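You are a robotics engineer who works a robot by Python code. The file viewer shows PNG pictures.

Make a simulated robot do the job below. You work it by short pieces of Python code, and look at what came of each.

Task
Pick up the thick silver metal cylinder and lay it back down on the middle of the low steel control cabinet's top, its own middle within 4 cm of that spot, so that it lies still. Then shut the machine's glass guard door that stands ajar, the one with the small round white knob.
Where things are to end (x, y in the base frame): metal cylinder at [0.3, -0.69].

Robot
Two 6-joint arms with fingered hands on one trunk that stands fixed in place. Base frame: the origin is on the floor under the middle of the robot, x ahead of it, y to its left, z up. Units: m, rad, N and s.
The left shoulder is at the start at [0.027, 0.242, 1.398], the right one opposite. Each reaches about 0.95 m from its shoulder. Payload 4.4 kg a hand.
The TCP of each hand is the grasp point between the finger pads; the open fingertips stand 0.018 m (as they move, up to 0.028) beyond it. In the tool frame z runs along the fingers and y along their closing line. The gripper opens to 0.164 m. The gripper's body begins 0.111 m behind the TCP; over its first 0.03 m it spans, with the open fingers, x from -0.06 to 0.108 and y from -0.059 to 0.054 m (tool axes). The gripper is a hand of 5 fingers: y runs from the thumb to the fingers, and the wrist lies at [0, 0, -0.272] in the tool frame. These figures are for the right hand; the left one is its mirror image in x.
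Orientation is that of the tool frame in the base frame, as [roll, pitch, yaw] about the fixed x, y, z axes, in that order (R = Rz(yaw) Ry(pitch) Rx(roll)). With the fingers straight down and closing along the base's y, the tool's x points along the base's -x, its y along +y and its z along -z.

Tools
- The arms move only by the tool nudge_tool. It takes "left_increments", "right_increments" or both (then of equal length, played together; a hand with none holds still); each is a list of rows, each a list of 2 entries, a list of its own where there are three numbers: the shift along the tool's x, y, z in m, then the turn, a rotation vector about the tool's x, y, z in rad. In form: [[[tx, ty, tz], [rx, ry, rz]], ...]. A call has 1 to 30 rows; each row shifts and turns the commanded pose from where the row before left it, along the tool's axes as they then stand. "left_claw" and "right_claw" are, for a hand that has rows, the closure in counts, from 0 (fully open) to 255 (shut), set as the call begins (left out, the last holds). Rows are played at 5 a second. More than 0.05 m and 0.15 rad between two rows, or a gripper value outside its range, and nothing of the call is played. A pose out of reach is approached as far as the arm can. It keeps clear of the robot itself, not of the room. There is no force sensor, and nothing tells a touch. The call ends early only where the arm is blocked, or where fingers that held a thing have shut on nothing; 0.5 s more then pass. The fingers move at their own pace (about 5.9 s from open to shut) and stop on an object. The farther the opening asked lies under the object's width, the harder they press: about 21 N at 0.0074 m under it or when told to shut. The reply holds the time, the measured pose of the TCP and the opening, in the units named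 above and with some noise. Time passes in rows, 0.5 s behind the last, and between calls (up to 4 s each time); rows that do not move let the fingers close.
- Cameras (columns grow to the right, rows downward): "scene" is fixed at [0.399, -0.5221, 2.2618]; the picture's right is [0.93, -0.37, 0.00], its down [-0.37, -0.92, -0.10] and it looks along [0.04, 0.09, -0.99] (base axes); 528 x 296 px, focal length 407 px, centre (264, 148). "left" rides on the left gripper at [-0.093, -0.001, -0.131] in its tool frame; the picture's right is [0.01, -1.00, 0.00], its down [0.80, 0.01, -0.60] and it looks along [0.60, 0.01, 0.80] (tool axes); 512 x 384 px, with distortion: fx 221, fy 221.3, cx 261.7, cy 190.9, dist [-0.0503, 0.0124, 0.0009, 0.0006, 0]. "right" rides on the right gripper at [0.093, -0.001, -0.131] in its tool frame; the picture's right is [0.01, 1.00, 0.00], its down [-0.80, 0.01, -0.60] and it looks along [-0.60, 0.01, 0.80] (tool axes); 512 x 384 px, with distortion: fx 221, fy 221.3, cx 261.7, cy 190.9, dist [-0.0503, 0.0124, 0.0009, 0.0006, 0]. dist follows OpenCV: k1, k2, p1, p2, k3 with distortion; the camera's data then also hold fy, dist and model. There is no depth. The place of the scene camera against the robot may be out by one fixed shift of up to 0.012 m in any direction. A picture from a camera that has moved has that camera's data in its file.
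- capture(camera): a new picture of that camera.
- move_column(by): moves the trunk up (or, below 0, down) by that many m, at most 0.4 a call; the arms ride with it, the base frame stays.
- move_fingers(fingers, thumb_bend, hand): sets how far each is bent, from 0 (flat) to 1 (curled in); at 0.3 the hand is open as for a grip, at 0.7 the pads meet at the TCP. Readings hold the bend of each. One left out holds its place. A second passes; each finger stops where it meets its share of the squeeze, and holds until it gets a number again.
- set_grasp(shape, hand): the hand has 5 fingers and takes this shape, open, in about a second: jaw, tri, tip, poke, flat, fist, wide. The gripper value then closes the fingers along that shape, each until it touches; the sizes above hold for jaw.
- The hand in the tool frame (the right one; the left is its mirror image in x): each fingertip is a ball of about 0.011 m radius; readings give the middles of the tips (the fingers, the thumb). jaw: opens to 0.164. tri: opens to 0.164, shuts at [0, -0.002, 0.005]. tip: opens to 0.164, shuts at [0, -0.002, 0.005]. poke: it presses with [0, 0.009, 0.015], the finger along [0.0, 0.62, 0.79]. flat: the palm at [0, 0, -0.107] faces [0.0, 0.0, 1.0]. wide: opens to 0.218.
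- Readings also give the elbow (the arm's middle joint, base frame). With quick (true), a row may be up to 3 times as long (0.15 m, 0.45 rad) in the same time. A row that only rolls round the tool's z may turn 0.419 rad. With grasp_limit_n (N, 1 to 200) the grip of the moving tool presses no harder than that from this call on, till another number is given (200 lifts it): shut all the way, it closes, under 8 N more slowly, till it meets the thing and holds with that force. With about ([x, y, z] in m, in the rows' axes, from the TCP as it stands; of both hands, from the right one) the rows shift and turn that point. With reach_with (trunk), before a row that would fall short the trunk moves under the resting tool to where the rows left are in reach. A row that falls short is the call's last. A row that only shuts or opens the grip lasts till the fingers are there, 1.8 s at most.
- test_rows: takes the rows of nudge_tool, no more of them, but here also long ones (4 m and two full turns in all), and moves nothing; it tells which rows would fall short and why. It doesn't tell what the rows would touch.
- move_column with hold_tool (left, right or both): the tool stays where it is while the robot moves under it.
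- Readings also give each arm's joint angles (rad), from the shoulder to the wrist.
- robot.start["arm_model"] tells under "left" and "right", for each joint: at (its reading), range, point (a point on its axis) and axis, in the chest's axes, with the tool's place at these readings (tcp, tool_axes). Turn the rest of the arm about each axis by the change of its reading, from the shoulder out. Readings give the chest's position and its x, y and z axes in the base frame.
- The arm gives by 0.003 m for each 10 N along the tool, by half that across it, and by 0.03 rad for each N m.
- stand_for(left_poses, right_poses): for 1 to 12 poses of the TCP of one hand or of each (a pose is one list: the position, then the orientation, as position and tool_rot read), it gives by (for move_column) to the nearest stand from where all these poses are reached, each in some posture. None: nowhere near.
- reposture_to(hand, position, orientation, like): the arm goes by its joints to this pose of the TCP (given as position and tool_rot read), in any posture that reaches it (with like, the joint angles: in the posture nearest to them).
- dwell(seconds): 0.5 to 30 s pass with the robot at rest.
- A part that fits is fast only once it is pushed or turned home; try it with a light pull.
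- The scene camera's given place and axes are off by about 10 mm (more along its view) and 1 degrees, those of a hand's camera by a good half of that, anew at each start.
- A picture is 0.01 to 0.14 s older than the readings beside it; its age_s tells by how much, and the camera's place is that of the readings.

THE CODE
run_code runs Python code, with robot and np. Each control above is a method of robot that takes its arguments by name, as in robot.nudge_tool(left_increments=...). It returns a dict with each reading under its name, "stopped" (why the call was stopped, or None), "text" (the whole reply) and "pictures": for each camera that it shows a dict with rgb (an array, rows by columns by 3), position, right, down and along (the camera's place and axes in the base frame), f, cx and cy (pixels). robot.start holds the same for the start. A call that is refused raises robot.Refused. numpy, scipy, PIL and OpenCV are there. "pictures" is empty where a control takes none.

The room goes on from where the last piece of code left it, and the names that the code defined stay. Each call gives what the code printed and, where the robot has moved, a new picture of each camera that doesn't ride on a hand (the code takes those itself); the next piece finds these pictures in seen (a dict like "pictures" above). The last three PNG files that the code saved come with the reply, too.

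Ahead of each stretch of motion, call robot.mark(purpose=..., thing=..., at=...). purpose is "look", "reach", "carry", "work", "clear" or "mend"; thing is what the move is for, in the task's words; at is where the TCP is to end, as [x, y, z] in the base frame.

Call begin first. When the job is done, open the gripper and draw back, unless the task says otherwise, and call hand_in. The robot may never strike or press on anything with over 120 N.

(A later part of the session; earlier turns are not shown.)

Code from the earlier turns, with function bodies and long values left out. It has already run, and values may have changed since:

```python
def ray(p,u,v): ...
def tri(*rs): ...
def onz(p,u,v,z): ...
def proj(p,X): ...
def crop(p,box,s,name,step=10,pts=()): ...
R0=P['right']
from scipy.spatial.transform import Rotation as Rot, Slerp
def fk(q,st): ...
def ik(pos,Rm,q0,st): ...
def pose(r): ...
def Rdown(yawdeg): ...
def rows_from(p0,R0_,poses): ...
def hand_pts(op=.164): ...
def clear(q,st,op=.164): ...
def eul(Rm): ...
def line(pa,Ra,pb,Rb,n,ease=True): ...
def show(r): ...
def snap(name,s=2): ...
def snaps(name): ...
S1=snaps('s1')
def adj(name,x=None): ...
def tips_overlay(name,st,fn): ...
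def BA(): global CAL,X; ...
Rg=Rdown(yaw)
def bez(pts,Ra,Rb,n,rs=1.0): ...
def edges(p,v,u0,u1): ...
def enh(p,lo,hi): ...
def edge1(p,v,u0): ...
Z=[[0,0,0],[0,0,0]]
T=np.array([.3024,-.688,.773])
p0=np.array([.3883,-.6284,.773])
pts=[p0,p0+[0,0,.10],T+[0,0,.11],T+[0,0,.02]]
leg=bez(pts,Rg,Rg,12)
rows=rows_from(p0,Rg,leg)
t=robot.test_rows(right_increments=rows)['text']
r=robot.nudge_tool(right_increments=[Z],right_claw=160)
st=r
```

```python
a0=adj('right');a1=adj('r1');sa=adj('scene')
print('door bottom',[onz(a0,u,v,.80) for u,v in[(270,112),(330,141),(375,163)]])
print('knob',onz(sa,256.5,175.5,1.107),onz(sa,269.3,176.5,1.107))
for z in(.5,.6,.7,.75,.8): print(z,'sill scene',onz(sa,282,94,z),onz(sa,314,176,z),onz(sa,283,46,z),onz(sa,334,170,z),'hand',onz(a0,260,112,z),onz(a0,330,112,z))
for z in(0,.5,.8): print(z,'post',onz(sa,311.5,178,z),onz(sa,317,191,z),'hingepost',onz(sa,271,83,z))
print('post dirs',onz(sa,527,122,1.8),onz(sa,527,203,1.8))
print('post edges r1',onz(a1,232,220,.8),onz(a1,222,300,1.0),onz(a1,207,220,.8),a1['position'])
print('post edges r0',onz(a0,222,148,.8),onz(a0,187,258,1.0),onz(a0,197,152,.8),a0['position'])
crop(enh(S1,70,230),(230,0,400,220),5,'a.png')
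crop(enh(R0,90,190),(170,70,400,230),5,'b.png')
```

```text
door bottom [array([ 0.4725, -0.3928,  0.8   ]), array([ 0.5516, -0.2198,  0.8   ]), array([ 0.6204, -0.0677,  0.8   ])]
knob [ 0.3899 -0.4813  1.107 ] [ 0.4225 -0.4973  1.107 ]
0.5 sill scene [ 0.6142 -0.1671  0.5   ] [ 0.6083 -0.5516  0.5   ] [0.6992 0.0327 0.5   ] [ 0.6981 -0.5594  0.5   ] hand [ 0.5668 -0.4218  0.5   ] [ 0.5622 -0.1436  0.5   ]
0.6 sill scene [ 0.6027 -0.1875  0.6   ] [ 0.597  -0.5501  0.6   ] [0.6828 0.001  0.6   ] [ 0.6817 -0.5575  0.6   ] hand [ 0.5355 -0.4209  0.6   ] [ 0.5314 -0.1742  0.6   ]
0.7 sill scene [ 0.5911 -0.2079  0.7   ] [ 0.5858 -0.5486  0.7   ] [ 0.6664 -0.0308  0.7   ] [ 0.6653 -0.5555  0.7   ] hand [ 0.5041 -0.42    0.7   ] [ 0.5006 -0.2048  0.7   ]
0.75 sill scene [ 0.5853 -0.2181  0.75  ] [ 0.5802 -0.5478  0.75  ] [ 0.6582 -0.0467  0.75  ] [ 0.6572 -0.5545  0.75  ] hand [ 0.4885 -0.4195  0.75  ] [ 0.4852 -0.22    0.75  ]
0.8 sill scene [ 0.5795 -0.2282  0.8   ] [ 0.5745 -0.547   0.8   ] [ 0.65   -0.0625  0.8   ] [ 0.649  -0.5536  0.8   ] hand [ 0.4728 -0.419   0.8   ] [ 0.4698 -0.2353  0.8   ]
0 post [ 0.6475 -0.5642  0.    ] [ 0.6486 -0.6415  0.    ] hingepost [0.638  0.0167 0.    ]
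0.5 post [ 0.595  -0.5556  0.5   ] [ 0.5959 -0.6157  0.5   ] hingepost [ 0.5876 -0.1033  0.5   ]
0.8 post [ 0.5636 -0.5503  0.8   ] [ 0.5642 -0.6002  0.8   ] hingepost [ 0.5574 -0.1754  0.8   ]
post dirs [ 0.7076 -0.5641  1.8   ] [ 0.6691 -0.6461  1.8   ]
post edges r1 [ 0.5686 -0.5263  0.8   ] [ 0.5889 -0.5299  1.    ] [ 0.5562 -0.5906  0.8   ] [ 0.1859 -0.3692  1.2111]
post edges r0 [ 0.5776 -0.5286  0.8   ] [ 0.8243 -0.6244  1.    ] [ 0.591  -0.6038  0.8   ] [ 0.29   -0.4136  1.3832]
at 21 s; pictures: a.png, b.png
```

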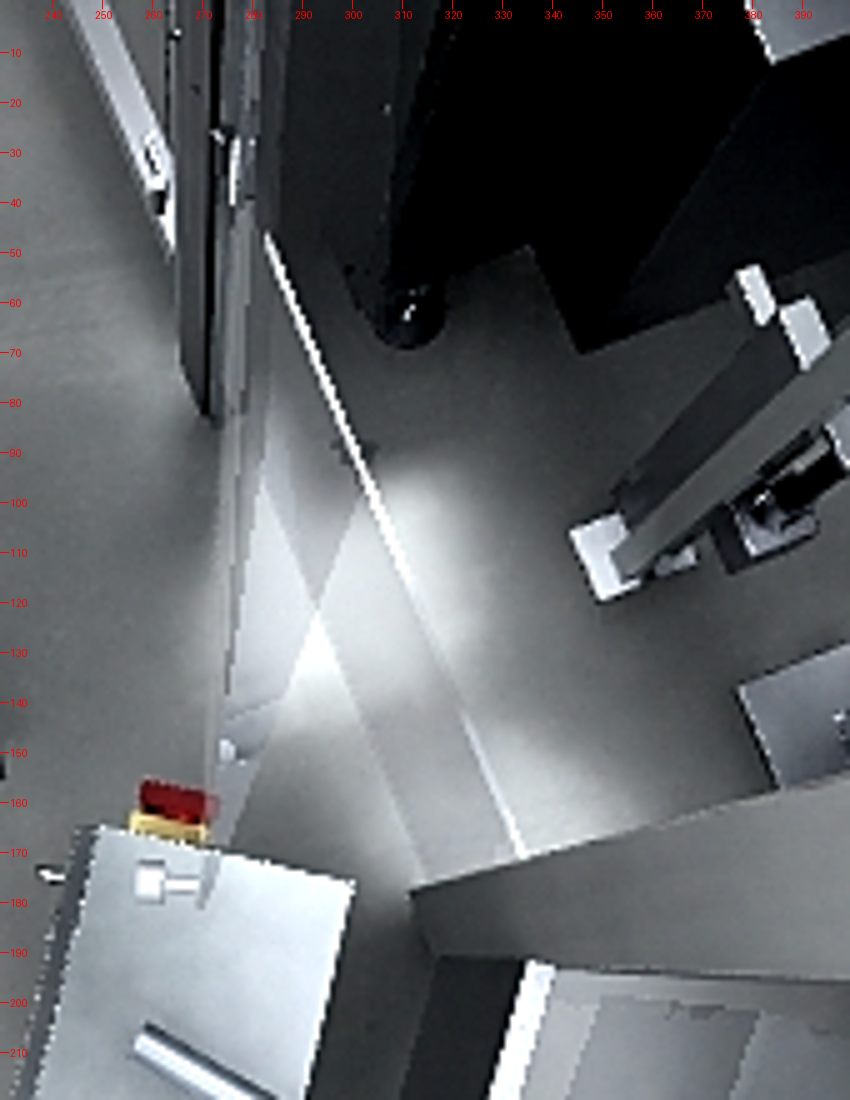

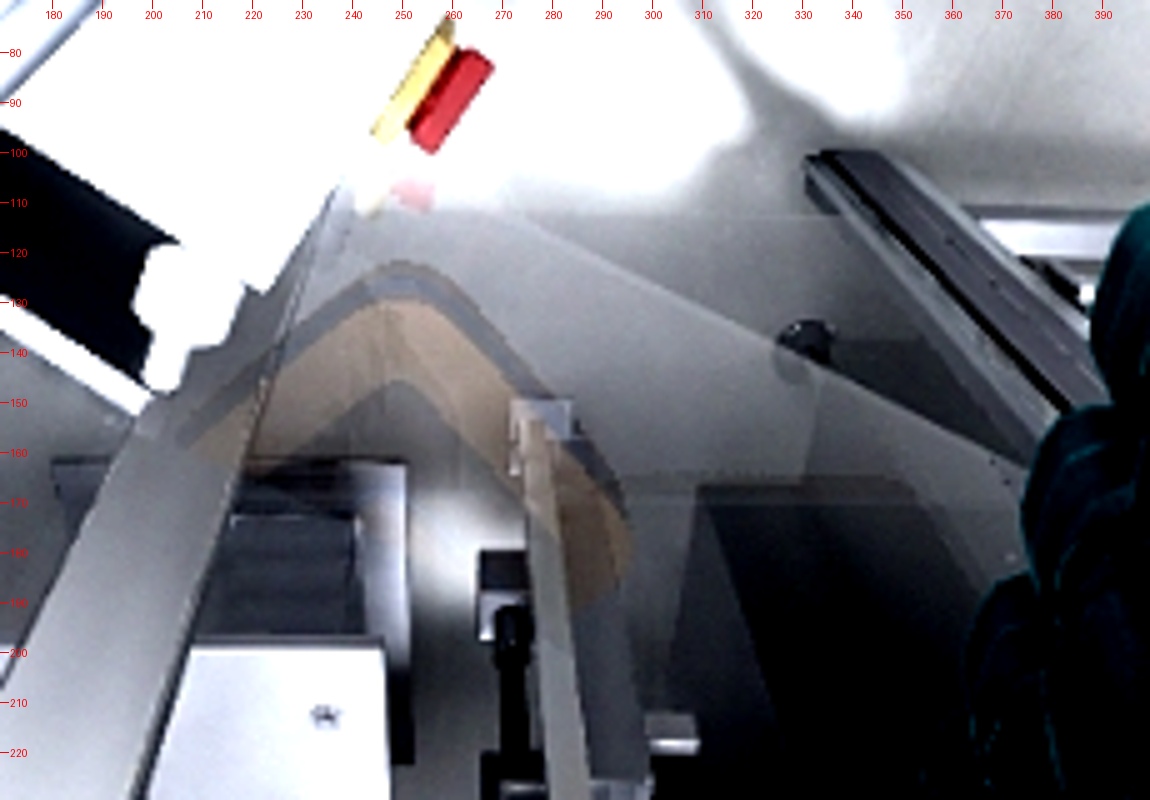

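```python
H=np.array([.65,0.,0]);K0=np.array([.391,-.482,1.102]);KN=np.array([.399,-.486,1.102]);DE=np.array([.417,-.505]);DH=H[:2]
def knob(a): return H+Rot.from_euler('z',a,degrees=True).apply(K0-H)
def Rpush(az,tilt,roll):
    z=np.array([np.cos(np.radians(tilt))*np.cos(np.radians(az)),np.cos(np.radians(tilt))*np.sin(np.radians(az)),-np.sin(np.radians(tilt))])
    x=np.cross([0,0,1.],z);x/=np.linalg.norm(x)
    return np.array([x,np.cross(z,x),z]).T@Rot.from_euler('z',roll,degrees=True).as_matrix()
def tcp_for(a,Rm,gap=0):
    n=Rot.from_euler('z',a-24.5,degrees=True).apply([1.,0,0])
    return knob(a)-n*(.011+gap)-Rm@np.array([.0,.011,.007])
pL=np.array([.30,-.685,.84]);qL,_=ik(pL,Rg,st['right_joint angles'],st)
for az in(-15,-5,5):
  for tilt in(0,15,30):
    for roll in(0,-35):
        Rp=Rpush(az,tilt,roll);pre=tcp_for(0,Rp,.035)
        path=bez([pL,(.27,-.62,.97),pre+[-.05,0,-.02],pre],Rg,Rp,14)+[(tcp_for(a,Rp),Rp) for a in np.linspace(0,24.5,6)]
        q=qL;Q=[q];E=0
        for p,Rm in path:q,e=ik(p,Rm,q,st);Q.append(q);E=max(E,e)
        Q=np.array(Q);print(az,tilt,roll,round(E,4),'rot',round(Rot.from_matrix(Rg.T@Rp).magnitude(),2),'trav',np.abs(np.diff(Q,axis=0)).sum().round(2),'pre',Q[14].round(2),'end',Q[-1].round(2),fk(Q[14],st)[2][3].round(2))
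```

```text
-15 0 0 0.0253 rot 1.78 trav 18.27 pre [-0.85  0.58  0.    2.24  1.51  0.44 -0.97] end [-0.12  0.69  0.    1.7   2.19  0.31 -1.51] [-0.23 -0.41  1.2 ]
-15 0 -35 0.0549 rot 1.6 trav 15.45 pre [-0.86  0.62  0.    2.23 -1.62 -0.47  1.58] end [-0.13  0.71  0.    1.7  -0.96 -0.31  1.05] [-0.23 -0.42  1.2 ]
-15 15 0 0.0377 rot 1.57 trav 17.63 pre [-0.91  0.91  0.    2.43 -0.83 -0.64  1.65] end [-0.11  0.84  0.    1.85 -0.06 -0.55  0.94] [-0.21 -0.5   1.27]
-15 15 -35 0.0812 rot 1.34 trav 15.23 pre [-0.92  0.97  0.    2.43 -0.86 -0.67  1.12] end [-0.12  0.86  0.    1.84 -0.05 -0.54  0.34] [-0.2  -0.51  1.29]
-15 30 0 0.0532 rot 1.37 trav 15.58 pre [-1.15  1.98  0.    2.51 -0.63 -1.16  2.41] end [-1.    2.57  0.    1.93 -0.42 -0.7   3.  ] [ 0.05 -0.58  1.5 ]
-15 30 -35 0.1014 rot 1.09 trav 14.12 pre [-1.15  1.97  0.    2.51 -0.63 -1.17  1.79] end [-1.06  2.57  0.    1.86 -0.57 -0.7   2.56] [ 0.05 -0.58  1.5 ]
-5 0 0 0.0275 rot 1.71 trav 16.1 pre [-0.88  0.8   0.    2.16  1.23  0.48 -0.54] end [-0.14  0.79  0.    1.62  1.43  0.13 -0.64] [-0.22 -0.47  1.24]
-5 0 -35 0.0268 rot 1.58 trav 14.11 pre [-0.89  0.84  0.    2.16 -1.89 -0.51  2.  ] end [-0.14  0.81  0.    1.61 -1.77 -0.13  1.97] [-0.21 -0.48  1.25]
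-5 15 0 0.0443 rot 1.48 trav 18.19 pre [-1.01  1.22  0.    2.35  1.98  0.62 -0.97] end [-0.2   0.92  0.    1.75  2.86  0.19 -1.94] [-0.16 -0.55  1.35]
-5 15 -35 0.0407 rot 1.32 trav 16.22 pre [-1.03  1.27  0.    2.34 -1.18 -0.66  1.62] end [-0.15  0.98  0.    1.75  0.26 -0.29  0.12] [-0.15 -0.56  1.37]
-5 30 0 0.0597 rot 1.27 trav 11.04 pre [-1.15  1.85  0.    2.45 -0.8  -0.99  2.33] end [-1.03  2.57  0.    1.91 -0.57 -0.71  3.  ] [ 0.01 -0.59  1.48]
-5 30 -35 0.0873 rot 1.06 trav 14.3 pre [-1.15  1.85  0.    2.44 -0.81 -0.98  1.73] end [-1.13  2.57  0.    1.77 -0.85 -0.71  2.72] [ 0.01 -0.59  1.48]
5 0 0 0.0273 rot 1.65 trav 16.05 pre [-0.9   0.98  0.    2.06  0.95  0.56 -0.14] end [-0.12  0.87  0.    1.49  0.04  0.25  0.82] [-0.19 -0.51  1.28]
5 0 -35 0.0295 rot 1.57 trav 18.44 pre [-0.9   1.    0.    2.05  0.97  0.58 -0.74] end [-0.12  0.88  0.    1.47  0.04  0.26  0.23] [-0.19 -0.52  1.29]
5 15 0 0.0467 rot 1.42 trav 17.17 pre [-1.1   1.47  0.    2.23  1.64  0.69 -0.52] end [-0.15  1.03  0.    1.64  1.43 -0.17 -0.42] [-0.11 -0.58  1.42]
5 15 -35 0.0468 rot 1.31 trav 14.61 pre [-1.12  1.52  0.    2.22 -1.5  -0.73  2.05] end [-0.14  1.04  0.    1.62 -1.62  0.17  2.03] [-0.1  -0.58  1.43]
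5 30 0 0.0663 rot 1.19 trav 16.67 pre [-1.15  1.79  0.    2.33  2.08  0.8  -0.69] end [-1.15  2.57  0.    1.69  2.04  0.72  0.33] [-0.01 -0.59  1.47]
5 30 -35 0.0643 rot 1.05 trav 14.65 pre [-1.15  1.79  0.    2.31 -1.08 -0.79  1.86] end [-1.15  2.57  0.    1.68 -1.11 -0.71  2.87] [-0.01 -0.59  1.47]
at 21 s; pictures: none, as the robot has not moved
```

```python
TIP=np.array([0,.043,.007])
def tcp_for(a,Rm,gap=0):
    n=Rot.from_euler('z',a-24.5,degrees=True).apply([1.,0,0])
    return knob(a)-n*(.011+gap)-Rm@TIP
for pL in([.30,-.685,.84],[.27,-.665,.85]):
  qL,_=ik(np.array(pL),Rg,st['right_joint angles'],st)
  for az,tilt,gap in[(-15,15,.05),(-12,18,.05)]:
    Rp=Rpush(az,tilt,0);pre=tcp_for(0,Rp,gap)
    qp,e=ik(pre,Rp,[-.9,.9,0,2.4,-.83,-.64,1.65],st);print(pL,az,tilt,pre,qp,e)
    for t in np.linspace(0,1,11):
        q=qL+(qp-qL)*t;pp,Rm,J=fk(q,st);print('  ',pp,Rm[:,2],J[3],*clear(q,st,.07))
    q=qp
    for a in np.linspace(0,25,4):q,e=ik(tcp_for(a,Rp),Rp,q,st);print('     push',q,round(e,4))
```

```text
[0.3, -0.685, 0.84] -15 15 [ 0.3182 -0.4521  1.0623] [-0.9361  0.7063  0.      2.3741 -0.9429 -0.4774  1.6041] 2.0119339508711268e-09
   [ 0.3   -0.685  0.84 ] [-0. -0. -1.] [ 0.0196 -0.5505  1.2158] 0.137 0.115
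   [ 0.3308 -0.6303  0.8263] [ 0.1802  0.0866 -0.9799] [-0.0054 -0.544   1.2067] 0.12 0.069
   [ 0.3558 -0.5738  0.8276] [ 0.3499  0.177  -0.92  ] [-0.0314 -0.5365  1.2   ] 0.11 0.025
   [ 0.3745 -0.521   0.8429] [ 0.505   0.2526 -0.8254] [-0.0581 -0.528   1.1958] 0.102 -0.004
   [ 0.387  -0.4766  0.8698] [ 0.6428  0.2973 -0.7061] [-0.0852 -0.5185  1.1941] 0.078 -0.006
   [ 0.3931 -0.444   0.9048] [ 0.7604  0.3002 -0.576 ] [-0.1125 -0.5079  1.195 ] 0.062 -0.011
   [ 0.3927 -0.4249  0.9435] [ 0.8549  0.2566 -0.4509] [-0.1397 -0.4963  1.1985] 0.031 0.001
   [ 0.3854 -0.4189  0.9817] [ 0.9228  0.1688 -0.3463] [-0.1664 -0.4837  1.2047] 0.012 0.013
   [ 0.3708 -0.4238  1.0157] [ 0.9604  0.0455 -0.2749] [-0.1923 -0.47    1.2134] 0.011 0.029
   [ 0.3485 -0.4363  1.0429] [ 0.9645 -0.0995 -0.2449] [-0.2172 -0.4555  1.2246] 0.002 0.048
   [ 0.3182 -0.4521  1.0623] [ 0.9331 -0.25   -0.2588] [-0.2408 -0.44    1.2382] 0.032 0.08
     push [-0.7994  0.8021  0.      2.3108 -0.7788 -0.5342  1.5426] 0.0
     push [-0.587   0.8825  0.      2.1673 -0.5601 -0.542   1.4401] 0.0
     push [-0.3559  0.8512  0.      1.9933 -0.3181 -0.5085  1.1992] 0.0
     push [-0.1202  0.7695  0.      1.7919 -0.1129 -0.484   0.92  ] 0.0
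[0.3, -0.685, 0.84] -12 18 [ 0.316  -0.4526  1.0633] [-0.9722  0.8729  0.      2.3908 -0.9084 -0.52    1.6928] 7.226567830482039e-13
   [ 0.3   -0.685  0.84 ] [-0. -0. -1.] [ 0.0196 -0.5505  1.2158] 0.137 0.115
   [ 0.3308 -0.638   0.8319] [ 0.1814  0.0729 -0.9807] [-0.0057 -0.5471  1.2118] 0.123 0.073
   [ 0.3557 -0.5878  0.8368] [ 0.3503  0.1533 -0.924 ] [-0.0314 -0.5429  1.21  ] 0.115 0.034
   [ 0.3741 -0.5393  0.854 ] [ 0.5026  0.2245 -0.8349] [-0.0573 -0.538   1.2105] 0.1 0.002
   [ 0.3857 -0.497   0.8813] [ 0.6359  0.271  -0.7227] [-0.0833 -0.5323  1.2132] 0.074 -0.013
   [ 0.3908 -0.4643  0.9154] [ 0.7487  0.2816 -0.6002] [-0.109  -0.5259  1.2183] 0.049 -0.006
   [ 0.3894 -0.443   0.9526] [ 0.8394  0.2505 -0.4824] [-0.1343 -0.5186  1.2258] 0.016 -0.005
   [ 0.3815 -0.4333  0.9888] [ 0.9061  0.1782 -0.3839] [-0.1588 -0.5106  1.2355] -0.001 0.009
   [ 0.3669 -0.4338  1.0207] [ 0.9456  0.0711 -0.3175] [-0.1824 -0.5018  1.2474] 0.002 0.026
   [ 0.3452 -0.4414  1.0459] [ 0.9548 -0.0591 -0.2916] [-0.2049 -0.4924  1.2614] 0.0 0.046
   [ 0.316  -0.4526  1.0633] [ 0.9303 -0.1977 -0.309 ] [-0.226  -0.4822  1.2775] 0.032 0.078
     push [-0.8357  0.9586  0.      2.3239 -0.7425 -0.5539  1.635 ] 0.0
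     push [-0.6176  1.0099  0.      2.1756 -0.4938 -0.5274  1.4923] 0.0
     push [-0.3746  0.9466  0.      1.9995 -0.1856 -0.4852  1.1641] 0.0
     push [-0.1285  0.8403  0.      1.7979  0.074  -0.4789  0.8089] 0.0
[0.27, -0.665, 0.85] -15 15 [ 0.3182 -0.4521  1.0623] [-0.9361  0.7063  0.      2.3741 -0.9429 -0.4774  1.6041] 2.0119339508711268e-09
   [ 0.27  -0.665  0.85 ] [-0. -0. -1.] [-0.0183 -0.5605  1.238 ] 0.137 0.124
   [ 0.299  -0.6044  0.8373] [ 0.1721  0.111  -0.9788] [-0.0394 -0.5528  1.2291] 0.124 0.075
   [ 0.3238 -0.5454  0.84  ] [ 0.3363  0.2154 -0.9168] [-0.0614 -0.5441  1.2221] 0.117 0.03
   [ 0.3442 -0.4929  0.8565] [ 0.4893  0.2958 -0.8204] [-0.084  -0.5344  1.217 ] 0.096 0.006
   [ 0.3599 -0.4511  0.884 ] [ 0.6281  0.3384 -0.7008] [-0.107  -0.5238  1.2139] 0.078 0.011
   [ 0.3704 -0.4224  0.9184] [ 0.7488  0.3349 -0.572 ] [-0.1302 -0.5122  1.2128] 0.057 0.017
   [ 0.375  -0.4079  0.9555] [ 0.8473  0.283  -0.4495] [-0.1533 -0.4996  1.2139] 0.034 0.022
   [ 0.3727 -0.4065  0.9913] [ 0.9188  0.1869 -0.3478] [-0.1762 -0.486   1.2169] 0.021 0.029
   [ 0.3629 -0.416   1.0222] [ 0.9589  0.0565 -0.2782] [-0.1985 -0.4715  1.2221] 0.012 0.038
   [ 0.3448 -0.4326  1.0462] [ 0.9642 -0.0945 -0.2478] [-0.2201 -0.4562  1.2292] 0.005 0.053
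   [ 0.3182 -0.4521  1.0623] [ 0.9331 -0.25   -0.2588] [-0.2408 -0.44    1.2382] 0.032 0.08
     push [-0.7994  0.8021  0.      2.3108 -0.7788 -0.5342  1.5426] 0.0
     push [-0.587   0.8825  0.      2.1673 -0.5601 -0.542   1.4401] 0.0
     push [-0.3559  0.8512  0.      1.9933 -0.3181 -0.5085  1.1992] 0.0
     push [-0.1202  0.7695  0.      1.7919 -0.1129 -0.484   0.92  ] 0.0
[0.27, -0.665, 0.85] -12 18 [ 0.316  -0.4526  1.0633] [-0.9722  0.8729  0.      2.3908 -0.9084 -0.52    1.6928] 7.226567830482039e-13
   [ 0.27  -0.665  0.85 ] [-0. -0. -1.] [-0.0183 -0.5605  1.238 ] 0.137 0.124
   [ 0.2993 -0.6109  0.8422] [ 0.1722  0.0987 -0.9801] [-0.0391 -0.5556  1.2343] 0.126 0.079
   [ 0.324  -0.5572  0.8479] [ 0.3344  0.1948 -0.9221] [-0.0603 -0.5501  1.2322] 0.118 0.038
   [ 0.3438 -0.5082  0.8657] [ 0.4836  0.2721 -0.832 ] [-0.0817 -0.5439  1.2318] 0.092 0.004
   [ 0.3585 -0.4681  0.8931] [ 0.6174  0.3173 -0.7199] [-0.1033 -0.537   1.2332] 0.072 0.005
   [ 0.3677 -0.4392  0.9267] [ 0.7333  0.3216 -0.599 ] [-0.1249 -0.5295  1.2362] 0.044 0.012
   [ 0.3713 -0.4228  0.9624] [ 0.8286  0.2818 -0.4838] [-0.1462 -0.5214  1.2411] 0.02 0.018
   [ 0.3685 -0.4184  0.9966] [ 0.8997  0.2002 -0.388 ] [-0.1671 -0.5125  1.2476] 0.012 0.026
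   [ 0.3588 -0.424   1.0259] [ 0.9426  0.0847 -0.323 ] [-0.1875 -0.503   1.2559] 0.006 0.036
   [ 0.3415 -0.4367  1.0485] [ 0.9538 -0.0527 -0.2959] [-0.2072 -0.4929  1.2659] 0.004 0.051
   [ 0.316  -0.4526  1.0633] [ 0.9303 -0.1977 -0.309 ] [-0.226  -0.4822  1.2775] 0.032 0.078
     push [-0.8357  0.9586  0.      2.3239 -0.7425 -0.5539  1.635 ] 0.0
     push [-0.6176  1.0099  0.      2.1756 -0.4938 -0.5274  1.4923] 0.0
     push [-0.3746  0.9466  0.      1.9995 -0.1856 -0.4852  1.1641] 0.0
     push [-0.1285  0.8403  0.      1.7979  0.074  -0.4789  0.8089] 0.0
at 21 s; pictures: none, as the robot has not moved
```

```python
import itertools
Rp=Rpush(-15,15,0);pre=tcp_for(0,Rp,.04)
Ls=[]
for pL,yw in[((.25,-.645,.87),-55),((.23,-.62,.88),-58),((.21,-.60,.88),-58),((.22,-.65,.87),-58)]:
    qL,e=ik(np.array(pL),Rdown(yw),st['right_joint angles'],st);print(pL,qL,round(e,4));Ls.append((pL,yw,qL))
res=[]
for x,y,z,az,tilt in itertools.product((.25,.27,.29),(-.43,-.46),(.97,1.0,1.03),(-15,-25),(15,25)):
    qM,e=ik(np.array([x,y,z]),Rpush(az,tilt,0),[-.9,.7,0,2.3,-.83,-.5,1.65],st)
    if e>1e-3 or qM[0]<-1.08 or qM[5]>-.33 or qM[3]>2.43: continue
    for pL,yw,qL in Ls:
        Q=[qL+(qM-qL)*t for t in np.linspace(0,1,13)];pp=np.array([fk(q,st)[0] for q in Q])
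        c=np.min([clear(q,st,.07) for q in Q],0)
        ln=np.linalg.norm(np.diff(np.vstack([[.302,-.687,.81],pp,pre]),axis=0),axis=1).sum()
        res.append((round(ln,3),c.tolist(),pL,yw,(x,y,z,az,tilt),qM.round(2).tolist(),round(pp[:,2].min(),3)))
for r_ in sorted([r_ for r_ in res if min(r_[1])>.048])[:12]:print(r_)
```

```text
(0.25, -0.645, 0.87) [-0.3819  1.1941  0.      1.5398 -1.9156  1.1948  2.3818] 0.0
(0.23, -0.62, 0.88) [-0.4957  1.2626  0.      1.6782 -1.8926  1.1291  2.5397] 0.0
(0.21, -0.6, 0.88) [-0.584   1.2962  0.      1.7717 -1.9047  1.0698  2.6147] 0.0
(0.22, -0.65, 0.87) [-0.4903  1.2521  0.      1.5738 -1.8549  1.1036  2.4304] 0.0
(np.float64(0.556), [0.053, 0.049], (0.25, -0.645, 0.87), -55, (0.29, -0.46, 1.03, -15, 15), [-0.99, 0.63, 0.0, 2.28, -1.25, -0.38, 1.87], np.float64(0.845))
(np.float64(0.565), [0.073, 0.059], (0.25, -0.645, 0.87), -55, (0.27, -0.46, 1.03, -15, 15), [-1.04, 0.63, 0.0, 2.28, -1.41, -0.38, 2.02], np.float64(0.84))
(np.float64(0.57), [0.053, 0.069], (0.23, -0.62, 0.88), -58, (0.29, -0.46, 1.03, -15, 15), [-0.99, 0.63, 0.0, 2.28, -1.25, -0.38, 1.87], np.float64(0.859))
(np.float64(0.57), [0.056, 0.067], (0.22, -0.65, 0.87), -58, (0.29, -0.46, 1.03, -15, 15), [-0.99, 0.63, 0.0, 2.28, -1.25, -0.38, 1.87], np.float64(0.846))
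(np.float64(0.577), [0.073, 0.077], (0.23, -0.62, 0.88), -58, (0.27, -0.46, 1.03, -15, 15), [-1.04, 0.63, 0.0, 2.28, -1.41, -0.38, 2.02], np.float64(0.855))
(np.float64(0.579), [0.076, 0.078], (0.22, -0.65, 0.87), -58, (0.27, -0.46, 1.03, -15, 15), [-1.04, 0.63, 0.0, 2.28, -1.41, -0.38, 2.02], np.float64(0.842))
(np.float64(0.581), [0.049, 0.064], (0.22, -0.65, 0.87), -58, (0.27, -0.46, 1.03, -15, 25), [-1.07, 0.85, 0.0, 2.4, -0.83, -0.52, 1.64], np.float64(0.859))
(np.float64(0.582), [0.057, 0.049], (0.25, -0.645, 0.87), -55, (0.27, -0.46, 1.0, -15, 25), [-1.02, 0.71, 0.0, 2.31, -0.82, -0.41, 1.52], np.float64(0.852))
(np.float64(0.585), [0.054, 0.078], (0.21, -0.6, 0.88), -58, (0.29, -0.46, 1.03, -15, 15), [-0.99, 0.63, 0.0, 2.28, -1.25, -0.38, 1.87], np.float64(0.863))
(np.float64(0.589), [0.064, 0.069], (0.22, -0.65, 0.87), -58, (0.27, -0.46, 1.0, -15, 25), [-1.02, 0.71, 0.0, 2.31, -0.82, -0.41, 1.52], np.float64(0.853))
(np.float64(0.59), [0.073, 0.094], (0.21, -0.6, 0.88), -58, (0.27, -0.46, 1.03, -15, 15), [-1.04, 0.63, 0.0, 2.28, -1.41, -0.38, 2.02], np.float64(0.86))
(np.float64(0.598), [0.056, 0.055], (0.22, -0.65, 0.87), -58, (0.29, -0.46, 0.97, -15, 25), [-0.92, 0.6, 0.0, 2.22, -0.7, -0.34, 1.33], np.float64(0.851))
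at 21 s; pictures: none, as the robot has not moved
```

```python
p0=np.array([.3024,-.6875,.7718]);L=np.array([.24,-.635,.875]);M=np.array([.28,-.46,1.03])
robot.mark(purpose='clear',thing='thick silver metal cylinder',at=L.tolist())
leg=bez([p0,p0+[0,0,.085],L],Rg,Rdown(-56),7);rows=rows_from(p0,Rg,leg)
t=robot.test_rows(right_increments=rows)['text'];print(t)
if 'every row' in t:
    r=robot.nudge_tool(right_increments=rows);show(r);st=r
    R10=snap('r10')
    qM,e=ik(M,Rp,[-1,.63,0,2.28,-1.3,-.38,1.95],st);qL=np.array(r['right_joint angles'])
    c=np.min([clear(qL+(qM-qL)*t,st,.07) for t in np.linspace(0,1,21)],0);print(qM,e,c)
    if c.min()>.045 and r['stopped'] is None:
        robot.mark(purpose='reach',thing='small round white knob of the glass guard door',at=tcp_for(0,Rp).tolist())
        r=robot.reposture_to(hand='right',position=M.tolist(),orientation=eul(Rp),like=qM.tolist());show(r);st=r
        R11=snap('r11');S11=snaps('s11');crop(S11,(190,130,340,290),6,'a.png')
```

```text
every row is in reach
right fingertips at the last pose, as now bent (base frame): [[0.251, -0.575, 0.867], [0.267, -0.599, 0.867], [0.283, -0.623, 0.867], [0.299, -0.647, 0.867], [0.196, -0.664, 0.871]]
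t 22.4 None
{'right_position': [0.2398, -0.6355, 0.8725], 'right_tool_rot': [3.139, 0.004, 2.163], 'right_opening': 0.0613, 'right_shape': 'jaw', 'right_bend': [0.55, 0.55], 'right_fingertips': [[0.0434, 0.0422, 0.007], [0.0138, 0.0424, 0.0068], [-0.0143, 0.0418, 0.007], [-0.0434, 0.0418, 0.007], [-0.0004, -0.0448, 0.0037]], 'right_joint angles': [-0.454, 1.236, 0.0, 1.606, -1.892, 1.141, 2.442], 'right_elbow': [-0.0504, -0.5714, 1.2891], "right joints allow a turn about the tool's z of": [0.524, -5.411], 'chest position': [0.0034, -0.0016, 1.3959], 'chest axes': [[1.0, 0.0001, -0.0039], [-0.0001, 1.0, 0.0011], [0.0039, -0.0011, 1.0]]}
[-1.0127  0.6325  0.      2.2764 -1.3245 -0.3769  1.9424] 1.2215202476229143e-08 [0.062 0.066]
t 25.7 None
{'right_position': [0.2804, -0.4595, 1.0299], 'right_tool_rot': [1.833, -0.003, 1.306], 'right_opening': 0.0609, 'right_shape': 'jaw', 'right_bend': [0.55, 0.55], 'right_fingertips': [[0.0434, 0.0422, 0.007], [0.0138, 0.0424, 0.0068], [-0.0143, 0.0418, 0.007], [-0.0434, 0.0418, 0.007], [-0.0004, -0.0448, 0.0037]], 'right_joint angles': [-1.021, 0.646, 0.0, 2.278, -1.337, -0.386, 1.972], 'right_elbow': [-0.2669, -0.4127, 1.249], 'chest position': [0.0015, 0.0007, 1.3962], 'chest axes': [[1.0, 0.0, -0.0027], [0.0, 1.0, -0.0003], [0.0027, 0.0003, 1.0]]}
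at 26 s; pictures: scene, r10.png, r11.png, a.png
```

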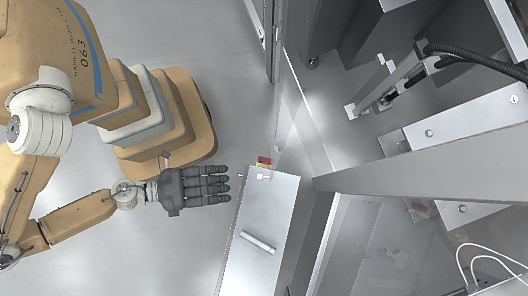

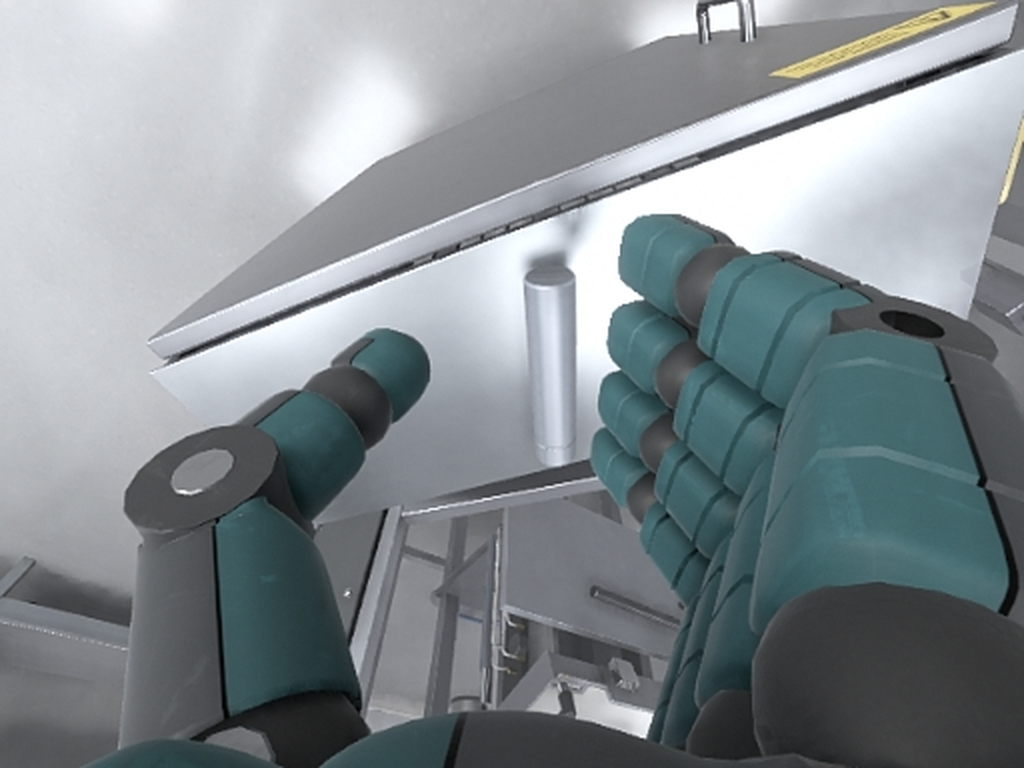

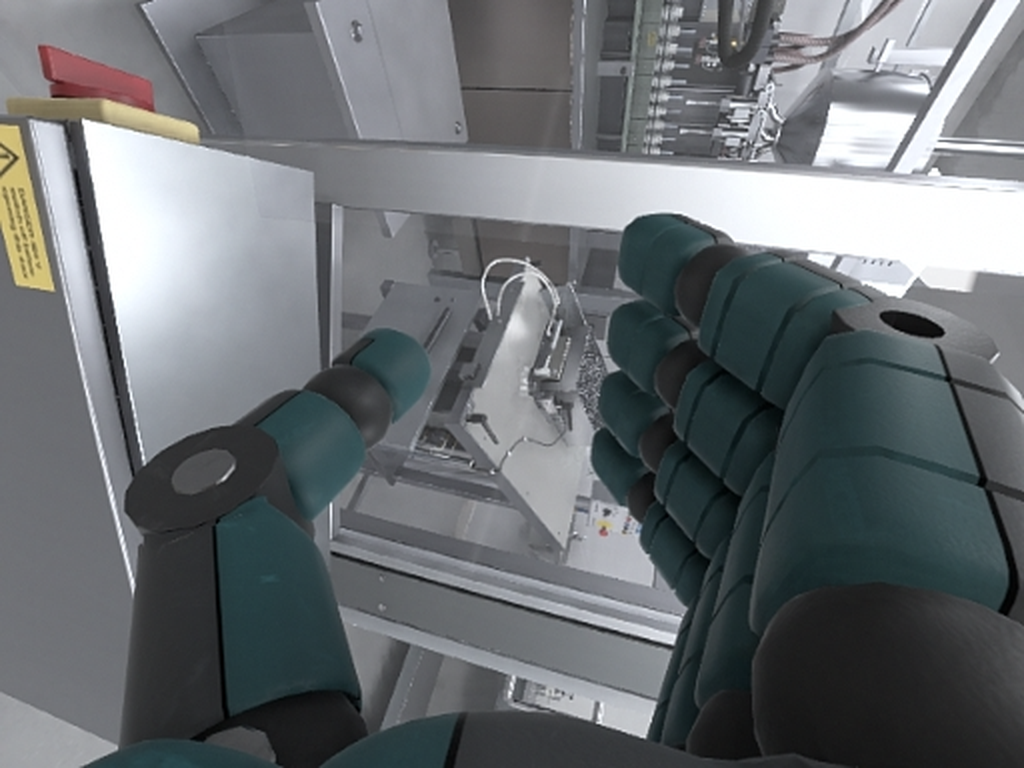

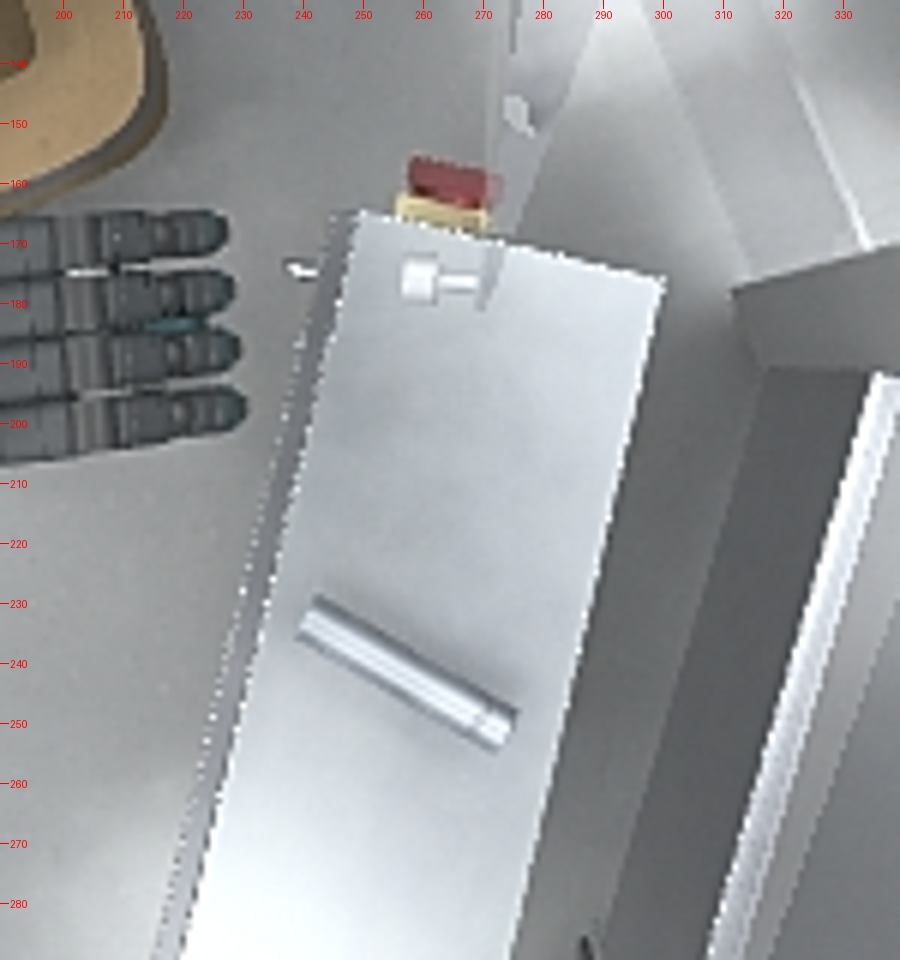

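```python
sa=adj('s11');a11=adj('r11')
print('cyl',(onz(sa,240.8,232.3,.776)+onz(sa,274,251.2,.776))/2)
print('knob px',proj(a11,K0),'c1',proj(a11,[.5313,-.5289,.754]),'c2',proj(a11,[.3752,-.4207,.754]))
p,Rm=pose(st);print([proj(sa,p+Rm@np.array(t)) for t in st['right_fingertips']])
def line2(a,u,v):
    o,d=ray(a,u,v);o=o.copy();d=d.copy();o[2]=0;d[2]=0;return o,d/np.linalg.norm(d)
print('post left',tri(line2(a11,300,76.5),line2(a1,232,220),line2(sa,527,122)))
print('post right',tri(line2(a11,290,113),line2(a1,207,220),line2(sa,527,203)))
crop(enh(R11,100,255),(110,50,400,150),4,'b.png',20,[proj(a11,K0),proj(a11,[.648,-.562,1.0]),proj(a11,[.648,-.642,1.0]),proj(a11,[.417,-.505,.9]),proj(a11,[.417,-.505,.795])])
app=bez([M,tcp_for(0,Rp,.05),tcp_for(0,Rp,.004)],Rp,Rp,7)
push=[(tcp_for(a,Rp),Rp) for a in np.linspace(0,25.5,14)]
print(robot.test_rows(right_increments=rows_from(M,Rp,app+push))['text'])
```

```text
cyl [ 0.3    -0.6899  0.776 ]
knob px [356.2369 126.5458] c1 [159.0218  85.8256] c2 [48.1041 60.5378]
[array([223.6938, 167.3429]), array([224.6826, 177.4277]), array([225.7159, 187.0417]), array([226.7532, 197.0398]), array([219.896 , 183.4525])]
post left (array([ 0.6537, -0.5575,  0.    ]), [0.0030869789900449807, 0.0035157782747267663, 0.00044574664375465756])
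post right (array([ 0.6183, -0.6233,  0.    ]), [0.0028542701618858857, 0.0037585990053946583, 0.0009103944648384127])
every row is in reach
right fingertips at the last pose, as now bent (base frame): [[0.624, -0.505, 1.101], [0.616, -0.533, 1.101], [0.609, -0.56, 1.101], [0.601, -0.588, 1.101], [0.588, -0.54, 1.018]]
at 26 s; pictures: scene, b.png
```

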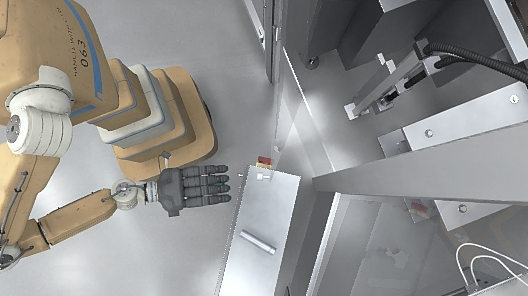

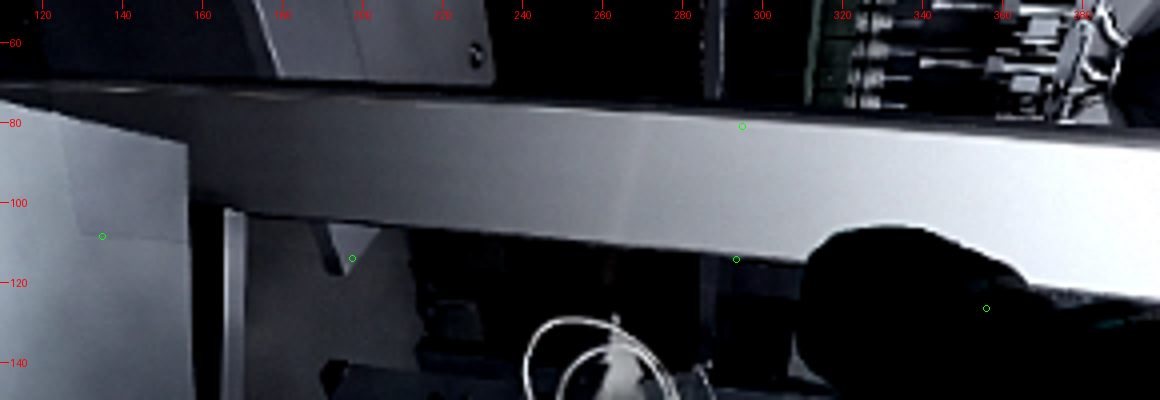

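```python
K0=np.array([.391,-.482,1.099]);TIP=np.array([0,.042,.007])
app=bez([M,tcp_for(0,Rp,.05),tcp_for(0,Rp,.004)],Rp,Rp,6)
r=robot.nudge_tool(right_increments=rows_from(M,Rp,app));show(r);print(app[-1][0])
R12=snap('r12')
if r['stopped'] is None and np.linalg.norm(np.array(r['right_position'])-app[-1][0])<.005:
    robot.mark(purpose='work',thing='glass guard door with the small round white knob',at=tcp_for(24.5,Rp).tolist())
    ts=np.arange(1,17)/16;A=22*(.35*ts+.65*(3*ts**2-2*ts**3))
    push=[(tcp_for(a,Rp),Rp) for a in A]
    r=robot.nudge_tool(right_increments=rows_from(app[-1][0],Rp,push));show(r);print(push[-1][0])
    R13=snap('r13');S13=snaps('s13');crop(S13,(240,10,380,220),5,'a.png')
st=r
```

```text
t 27.5 None
{'right_position': [0.3617, -0.4703, 1.0593], 'right_tool_rot': [1.833, -0.003, 1.306], 'right_opening': 0.0609, 'right_shape': 'jaw', 'right_bend': [0.55, 0.55], 'right_fingertips': [[0.0434, 0.0422, 0.007], [0.0138, 0.0424, 0.0068], [-0.0143, 0.0418, 0.007], [-0.0434, 0.0418, 0.007], [-0.0004, -0.0448, 0.0037]], 'right_joint angles': [-0.813, 0.801, 0.0, 2.309, -0.805, -0.527, 1.573], 'right_elbow': [-0.2045, -0.4709, 1.2268], "right joints allow a turn about the tool's z of": [1.396, -4.538], 'chest position': [0.003, 0.001, 1.3954], 'chest axes': [[1.0, 0.0, -0.0032], [0.0, 1.0, -0.0001], [0.0032, 0.0001, 1.0]]}
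[ 0.3603 -0.4712  1.0602]
t 31.7 None
{'right_position': [0.5618, -0.5382, 1.0604], 'right_tool_rot': [1.838, -0.002, 1.309], 'right_opening': 0.0609, 'right_shape': 'jaw', 'right_bend': [0.55, 0.55], 'right_fingertips': [[0.0434, 0.0422, 0.007], [0.0138, 0.0424, 0.0068], [-0.0143, 0.0418, 0.007], [-0.0434, 0.0418, 0.007], [-0.0004, -0.0448, 0.0037]], 'right_joint angles': [-0.216, 0.812, 0.0, 1.873, -0.19, -0.489, 1.045], 'right_elbow': [-0.022, -0.496, 1.1545], "right joints allow a turn about the tool's z of": [1.92, -4.014], 'chest position': [0.0051, -0.0011, 1.3957], 'chest axes': [[1.0, 0.0, -0.0049], [0.0, 1.0, 0.0003], [0.0049, -0.0003, 1.0]]}
[ 0.5624 -0.5389  1.0602]
at 32 s; pictures: scene, r12.png, r13.png, a.png
```

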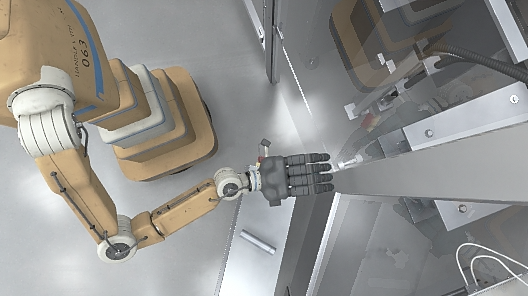

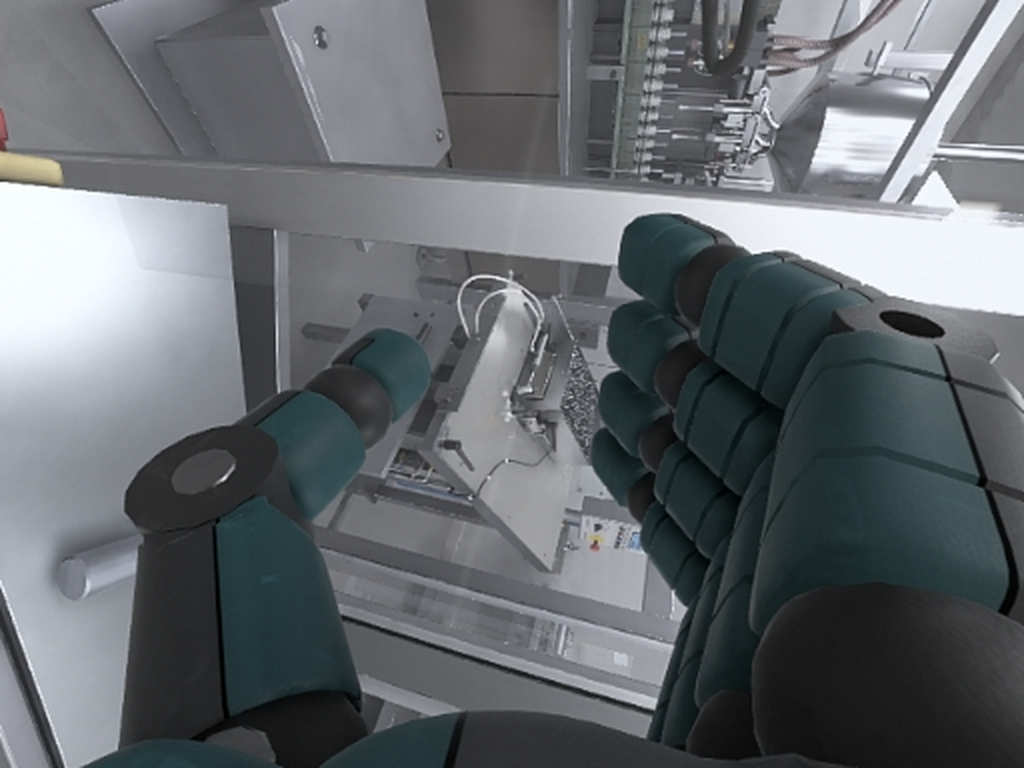

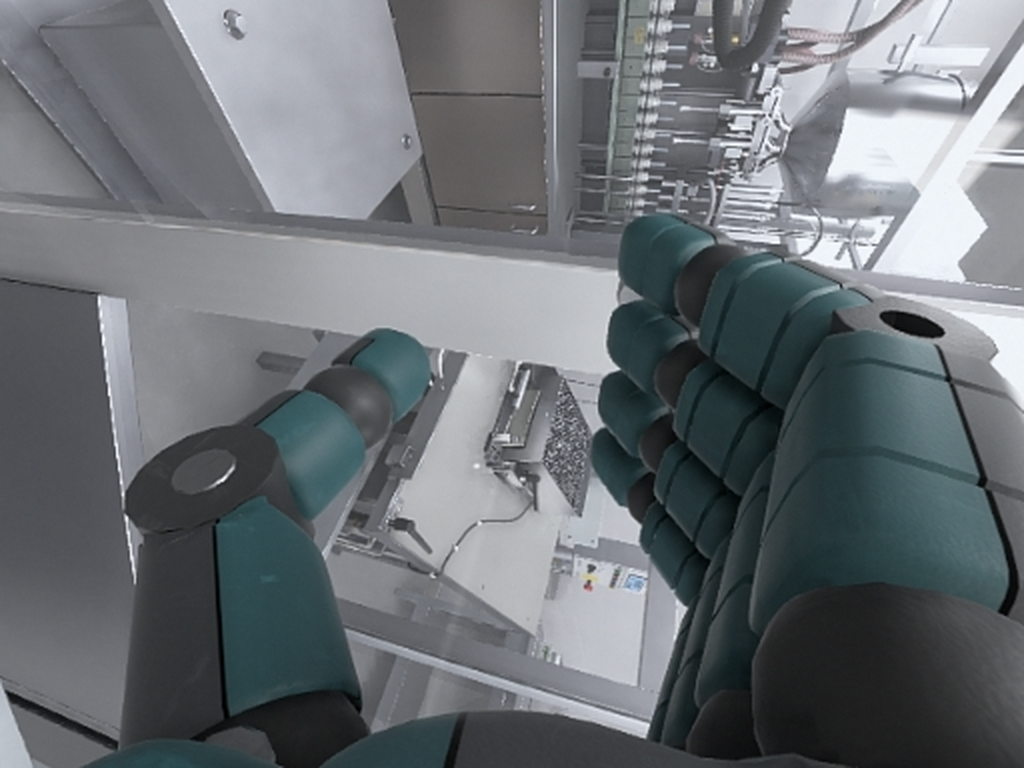

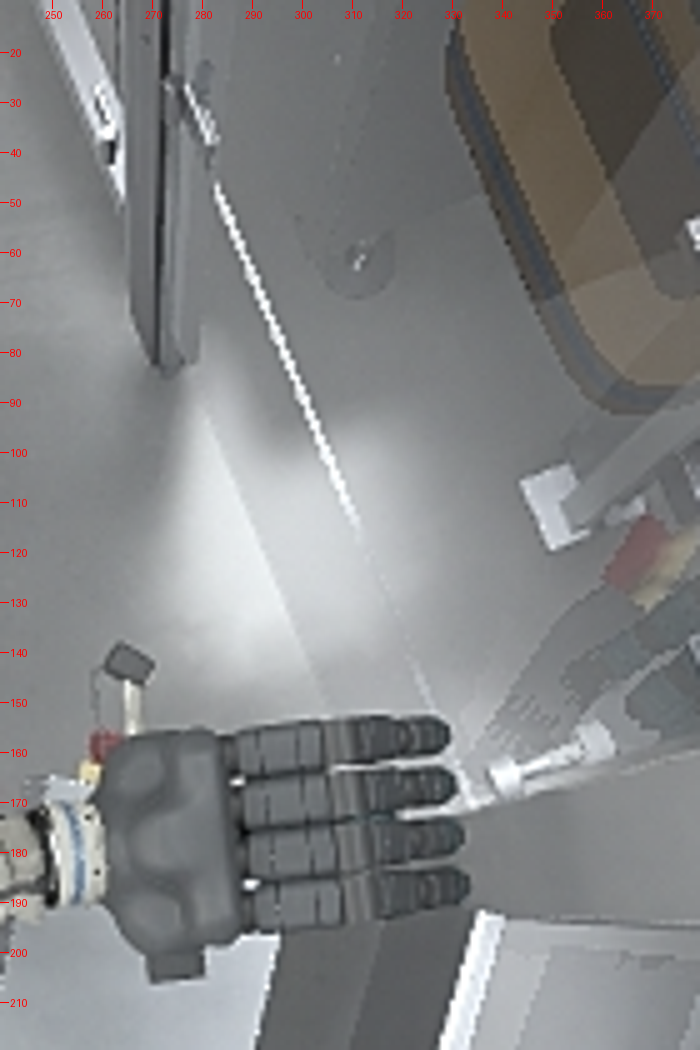

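```python
S14=snaps('s14');sa=adj('s14')
avg=np.mean([robot.capture(camera='scene')['pictures']['scene']['rgb'].astype(float) for _ in range(4)],0).astype(np.uint8)
crop({'rgb':avg},(305,135,375,195),14,'a.png',5,[proj(sa,knob(a)+[0,0,.008]) for a in(22,24.5)])
print(onz(sa,338,165.5,1.107),onz(sa,349.8,161.3,1.107),onz(sa,361.5,157,1.107),knob(24.5))
crop(enh(R13,90,210),(0,70,200,160),6,'b.png')
```

```text
[ 0.6141 -0.54    1.107 ] [ 0.6496 -0.5413  1.107 ] [ 0.6849 -0.5423  1.107 ] [ 0.6142 -0.546   1.099 ]
at 32 s; pictures: a.png, b.png
```

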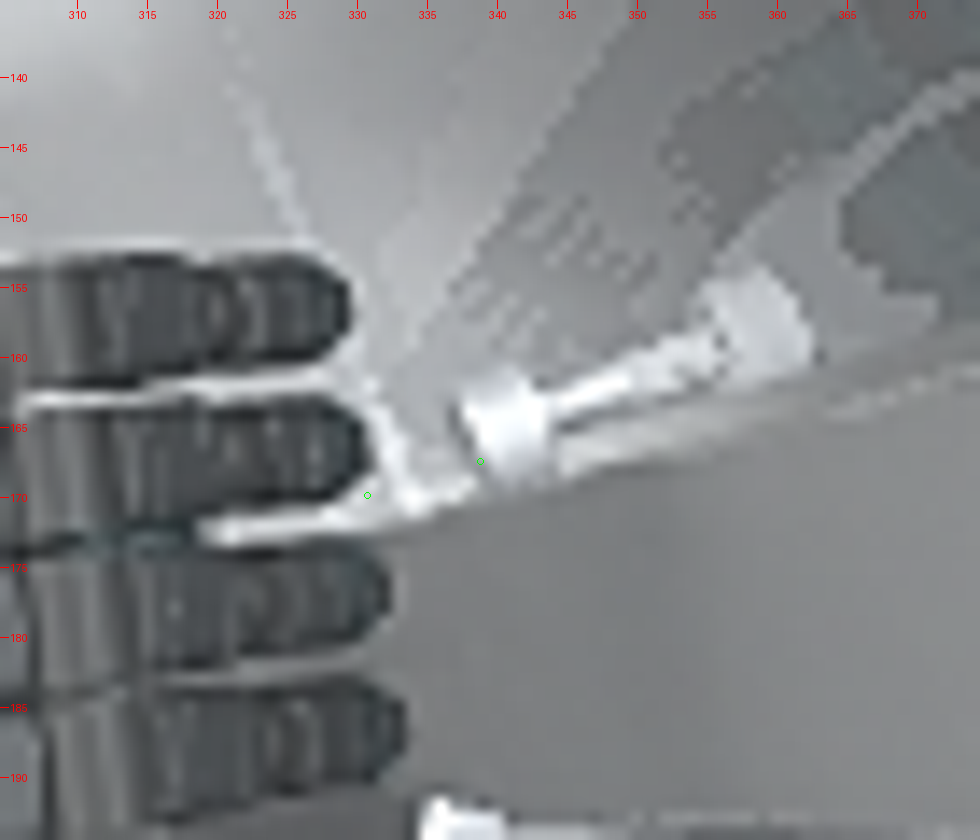

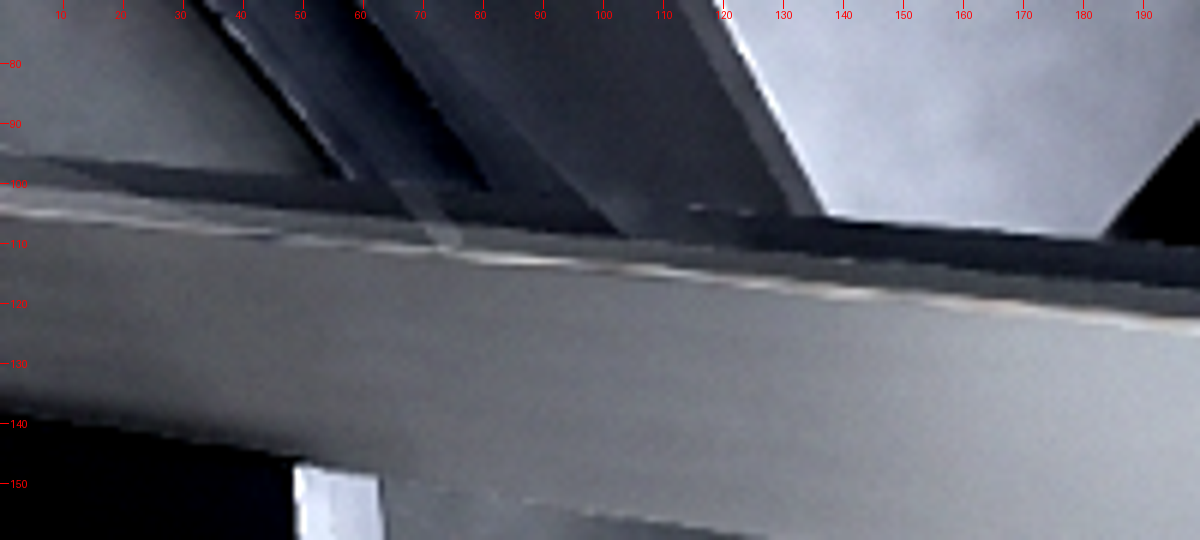

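```python
off=np.array([0,.004,0])
fin=[(tcp_for(a,Rp)+off*w,Rp) for a,w in[(22.9,.4),(23.8,.8),(24.4,1),(24.8,1),(25.0,1)]]
r=robot.nudge_tool(right_increments=rows_from(push[-1][0],Rp,fin));show(r);print(fin[-1][0]);st=r
avg2=np.mean([robot.capture(camera='scene')['pictures']['scene']['rgb'].astype(float) for _ in range(4)],0).astype(np.uint8)
crop({'rgb':avg2},(305,135,375,195),14,'a.png',5)
```

```text
t 33.2 None
{'right_position': [0.5831, -0.5376, 1.061], 'right_tool_rot': [1.818, -0.004, 1.316], 'right_opening': 0.0603, 'right_shape': 'jaw', 'right_bend': [0.56, 0.55], 'right_fingertips': [[0.043, 0.0402, 0.0056], [0.0145, 0.0398, 0.0055], [-0.0137, 0.0403, 0.0058], [-0.0425, 0.0391, 0.0058], [-0.0004, -0.0448, 0.0037]], 'right_joint angles': [-0.148, 0.766, 0.0, 1.806, -0.164, -0.461, 0.967], 'right_elbow': [-0.0016, -0.4889, 1.1411], "right joints allow a turn about the tool's z of": [2.094, -3.84], 'chest position': [-0.0018, -0.0008, 1.396], 'chest axes': [[1.0, -0.0004, -0.0012], [0.0004, 1.0, 0.0002], [0.0012, -0.0002, 1.0]]}
[ 0.5909 -0.5378  1.0602]
at 33 s; pictures: scene, a.png
```

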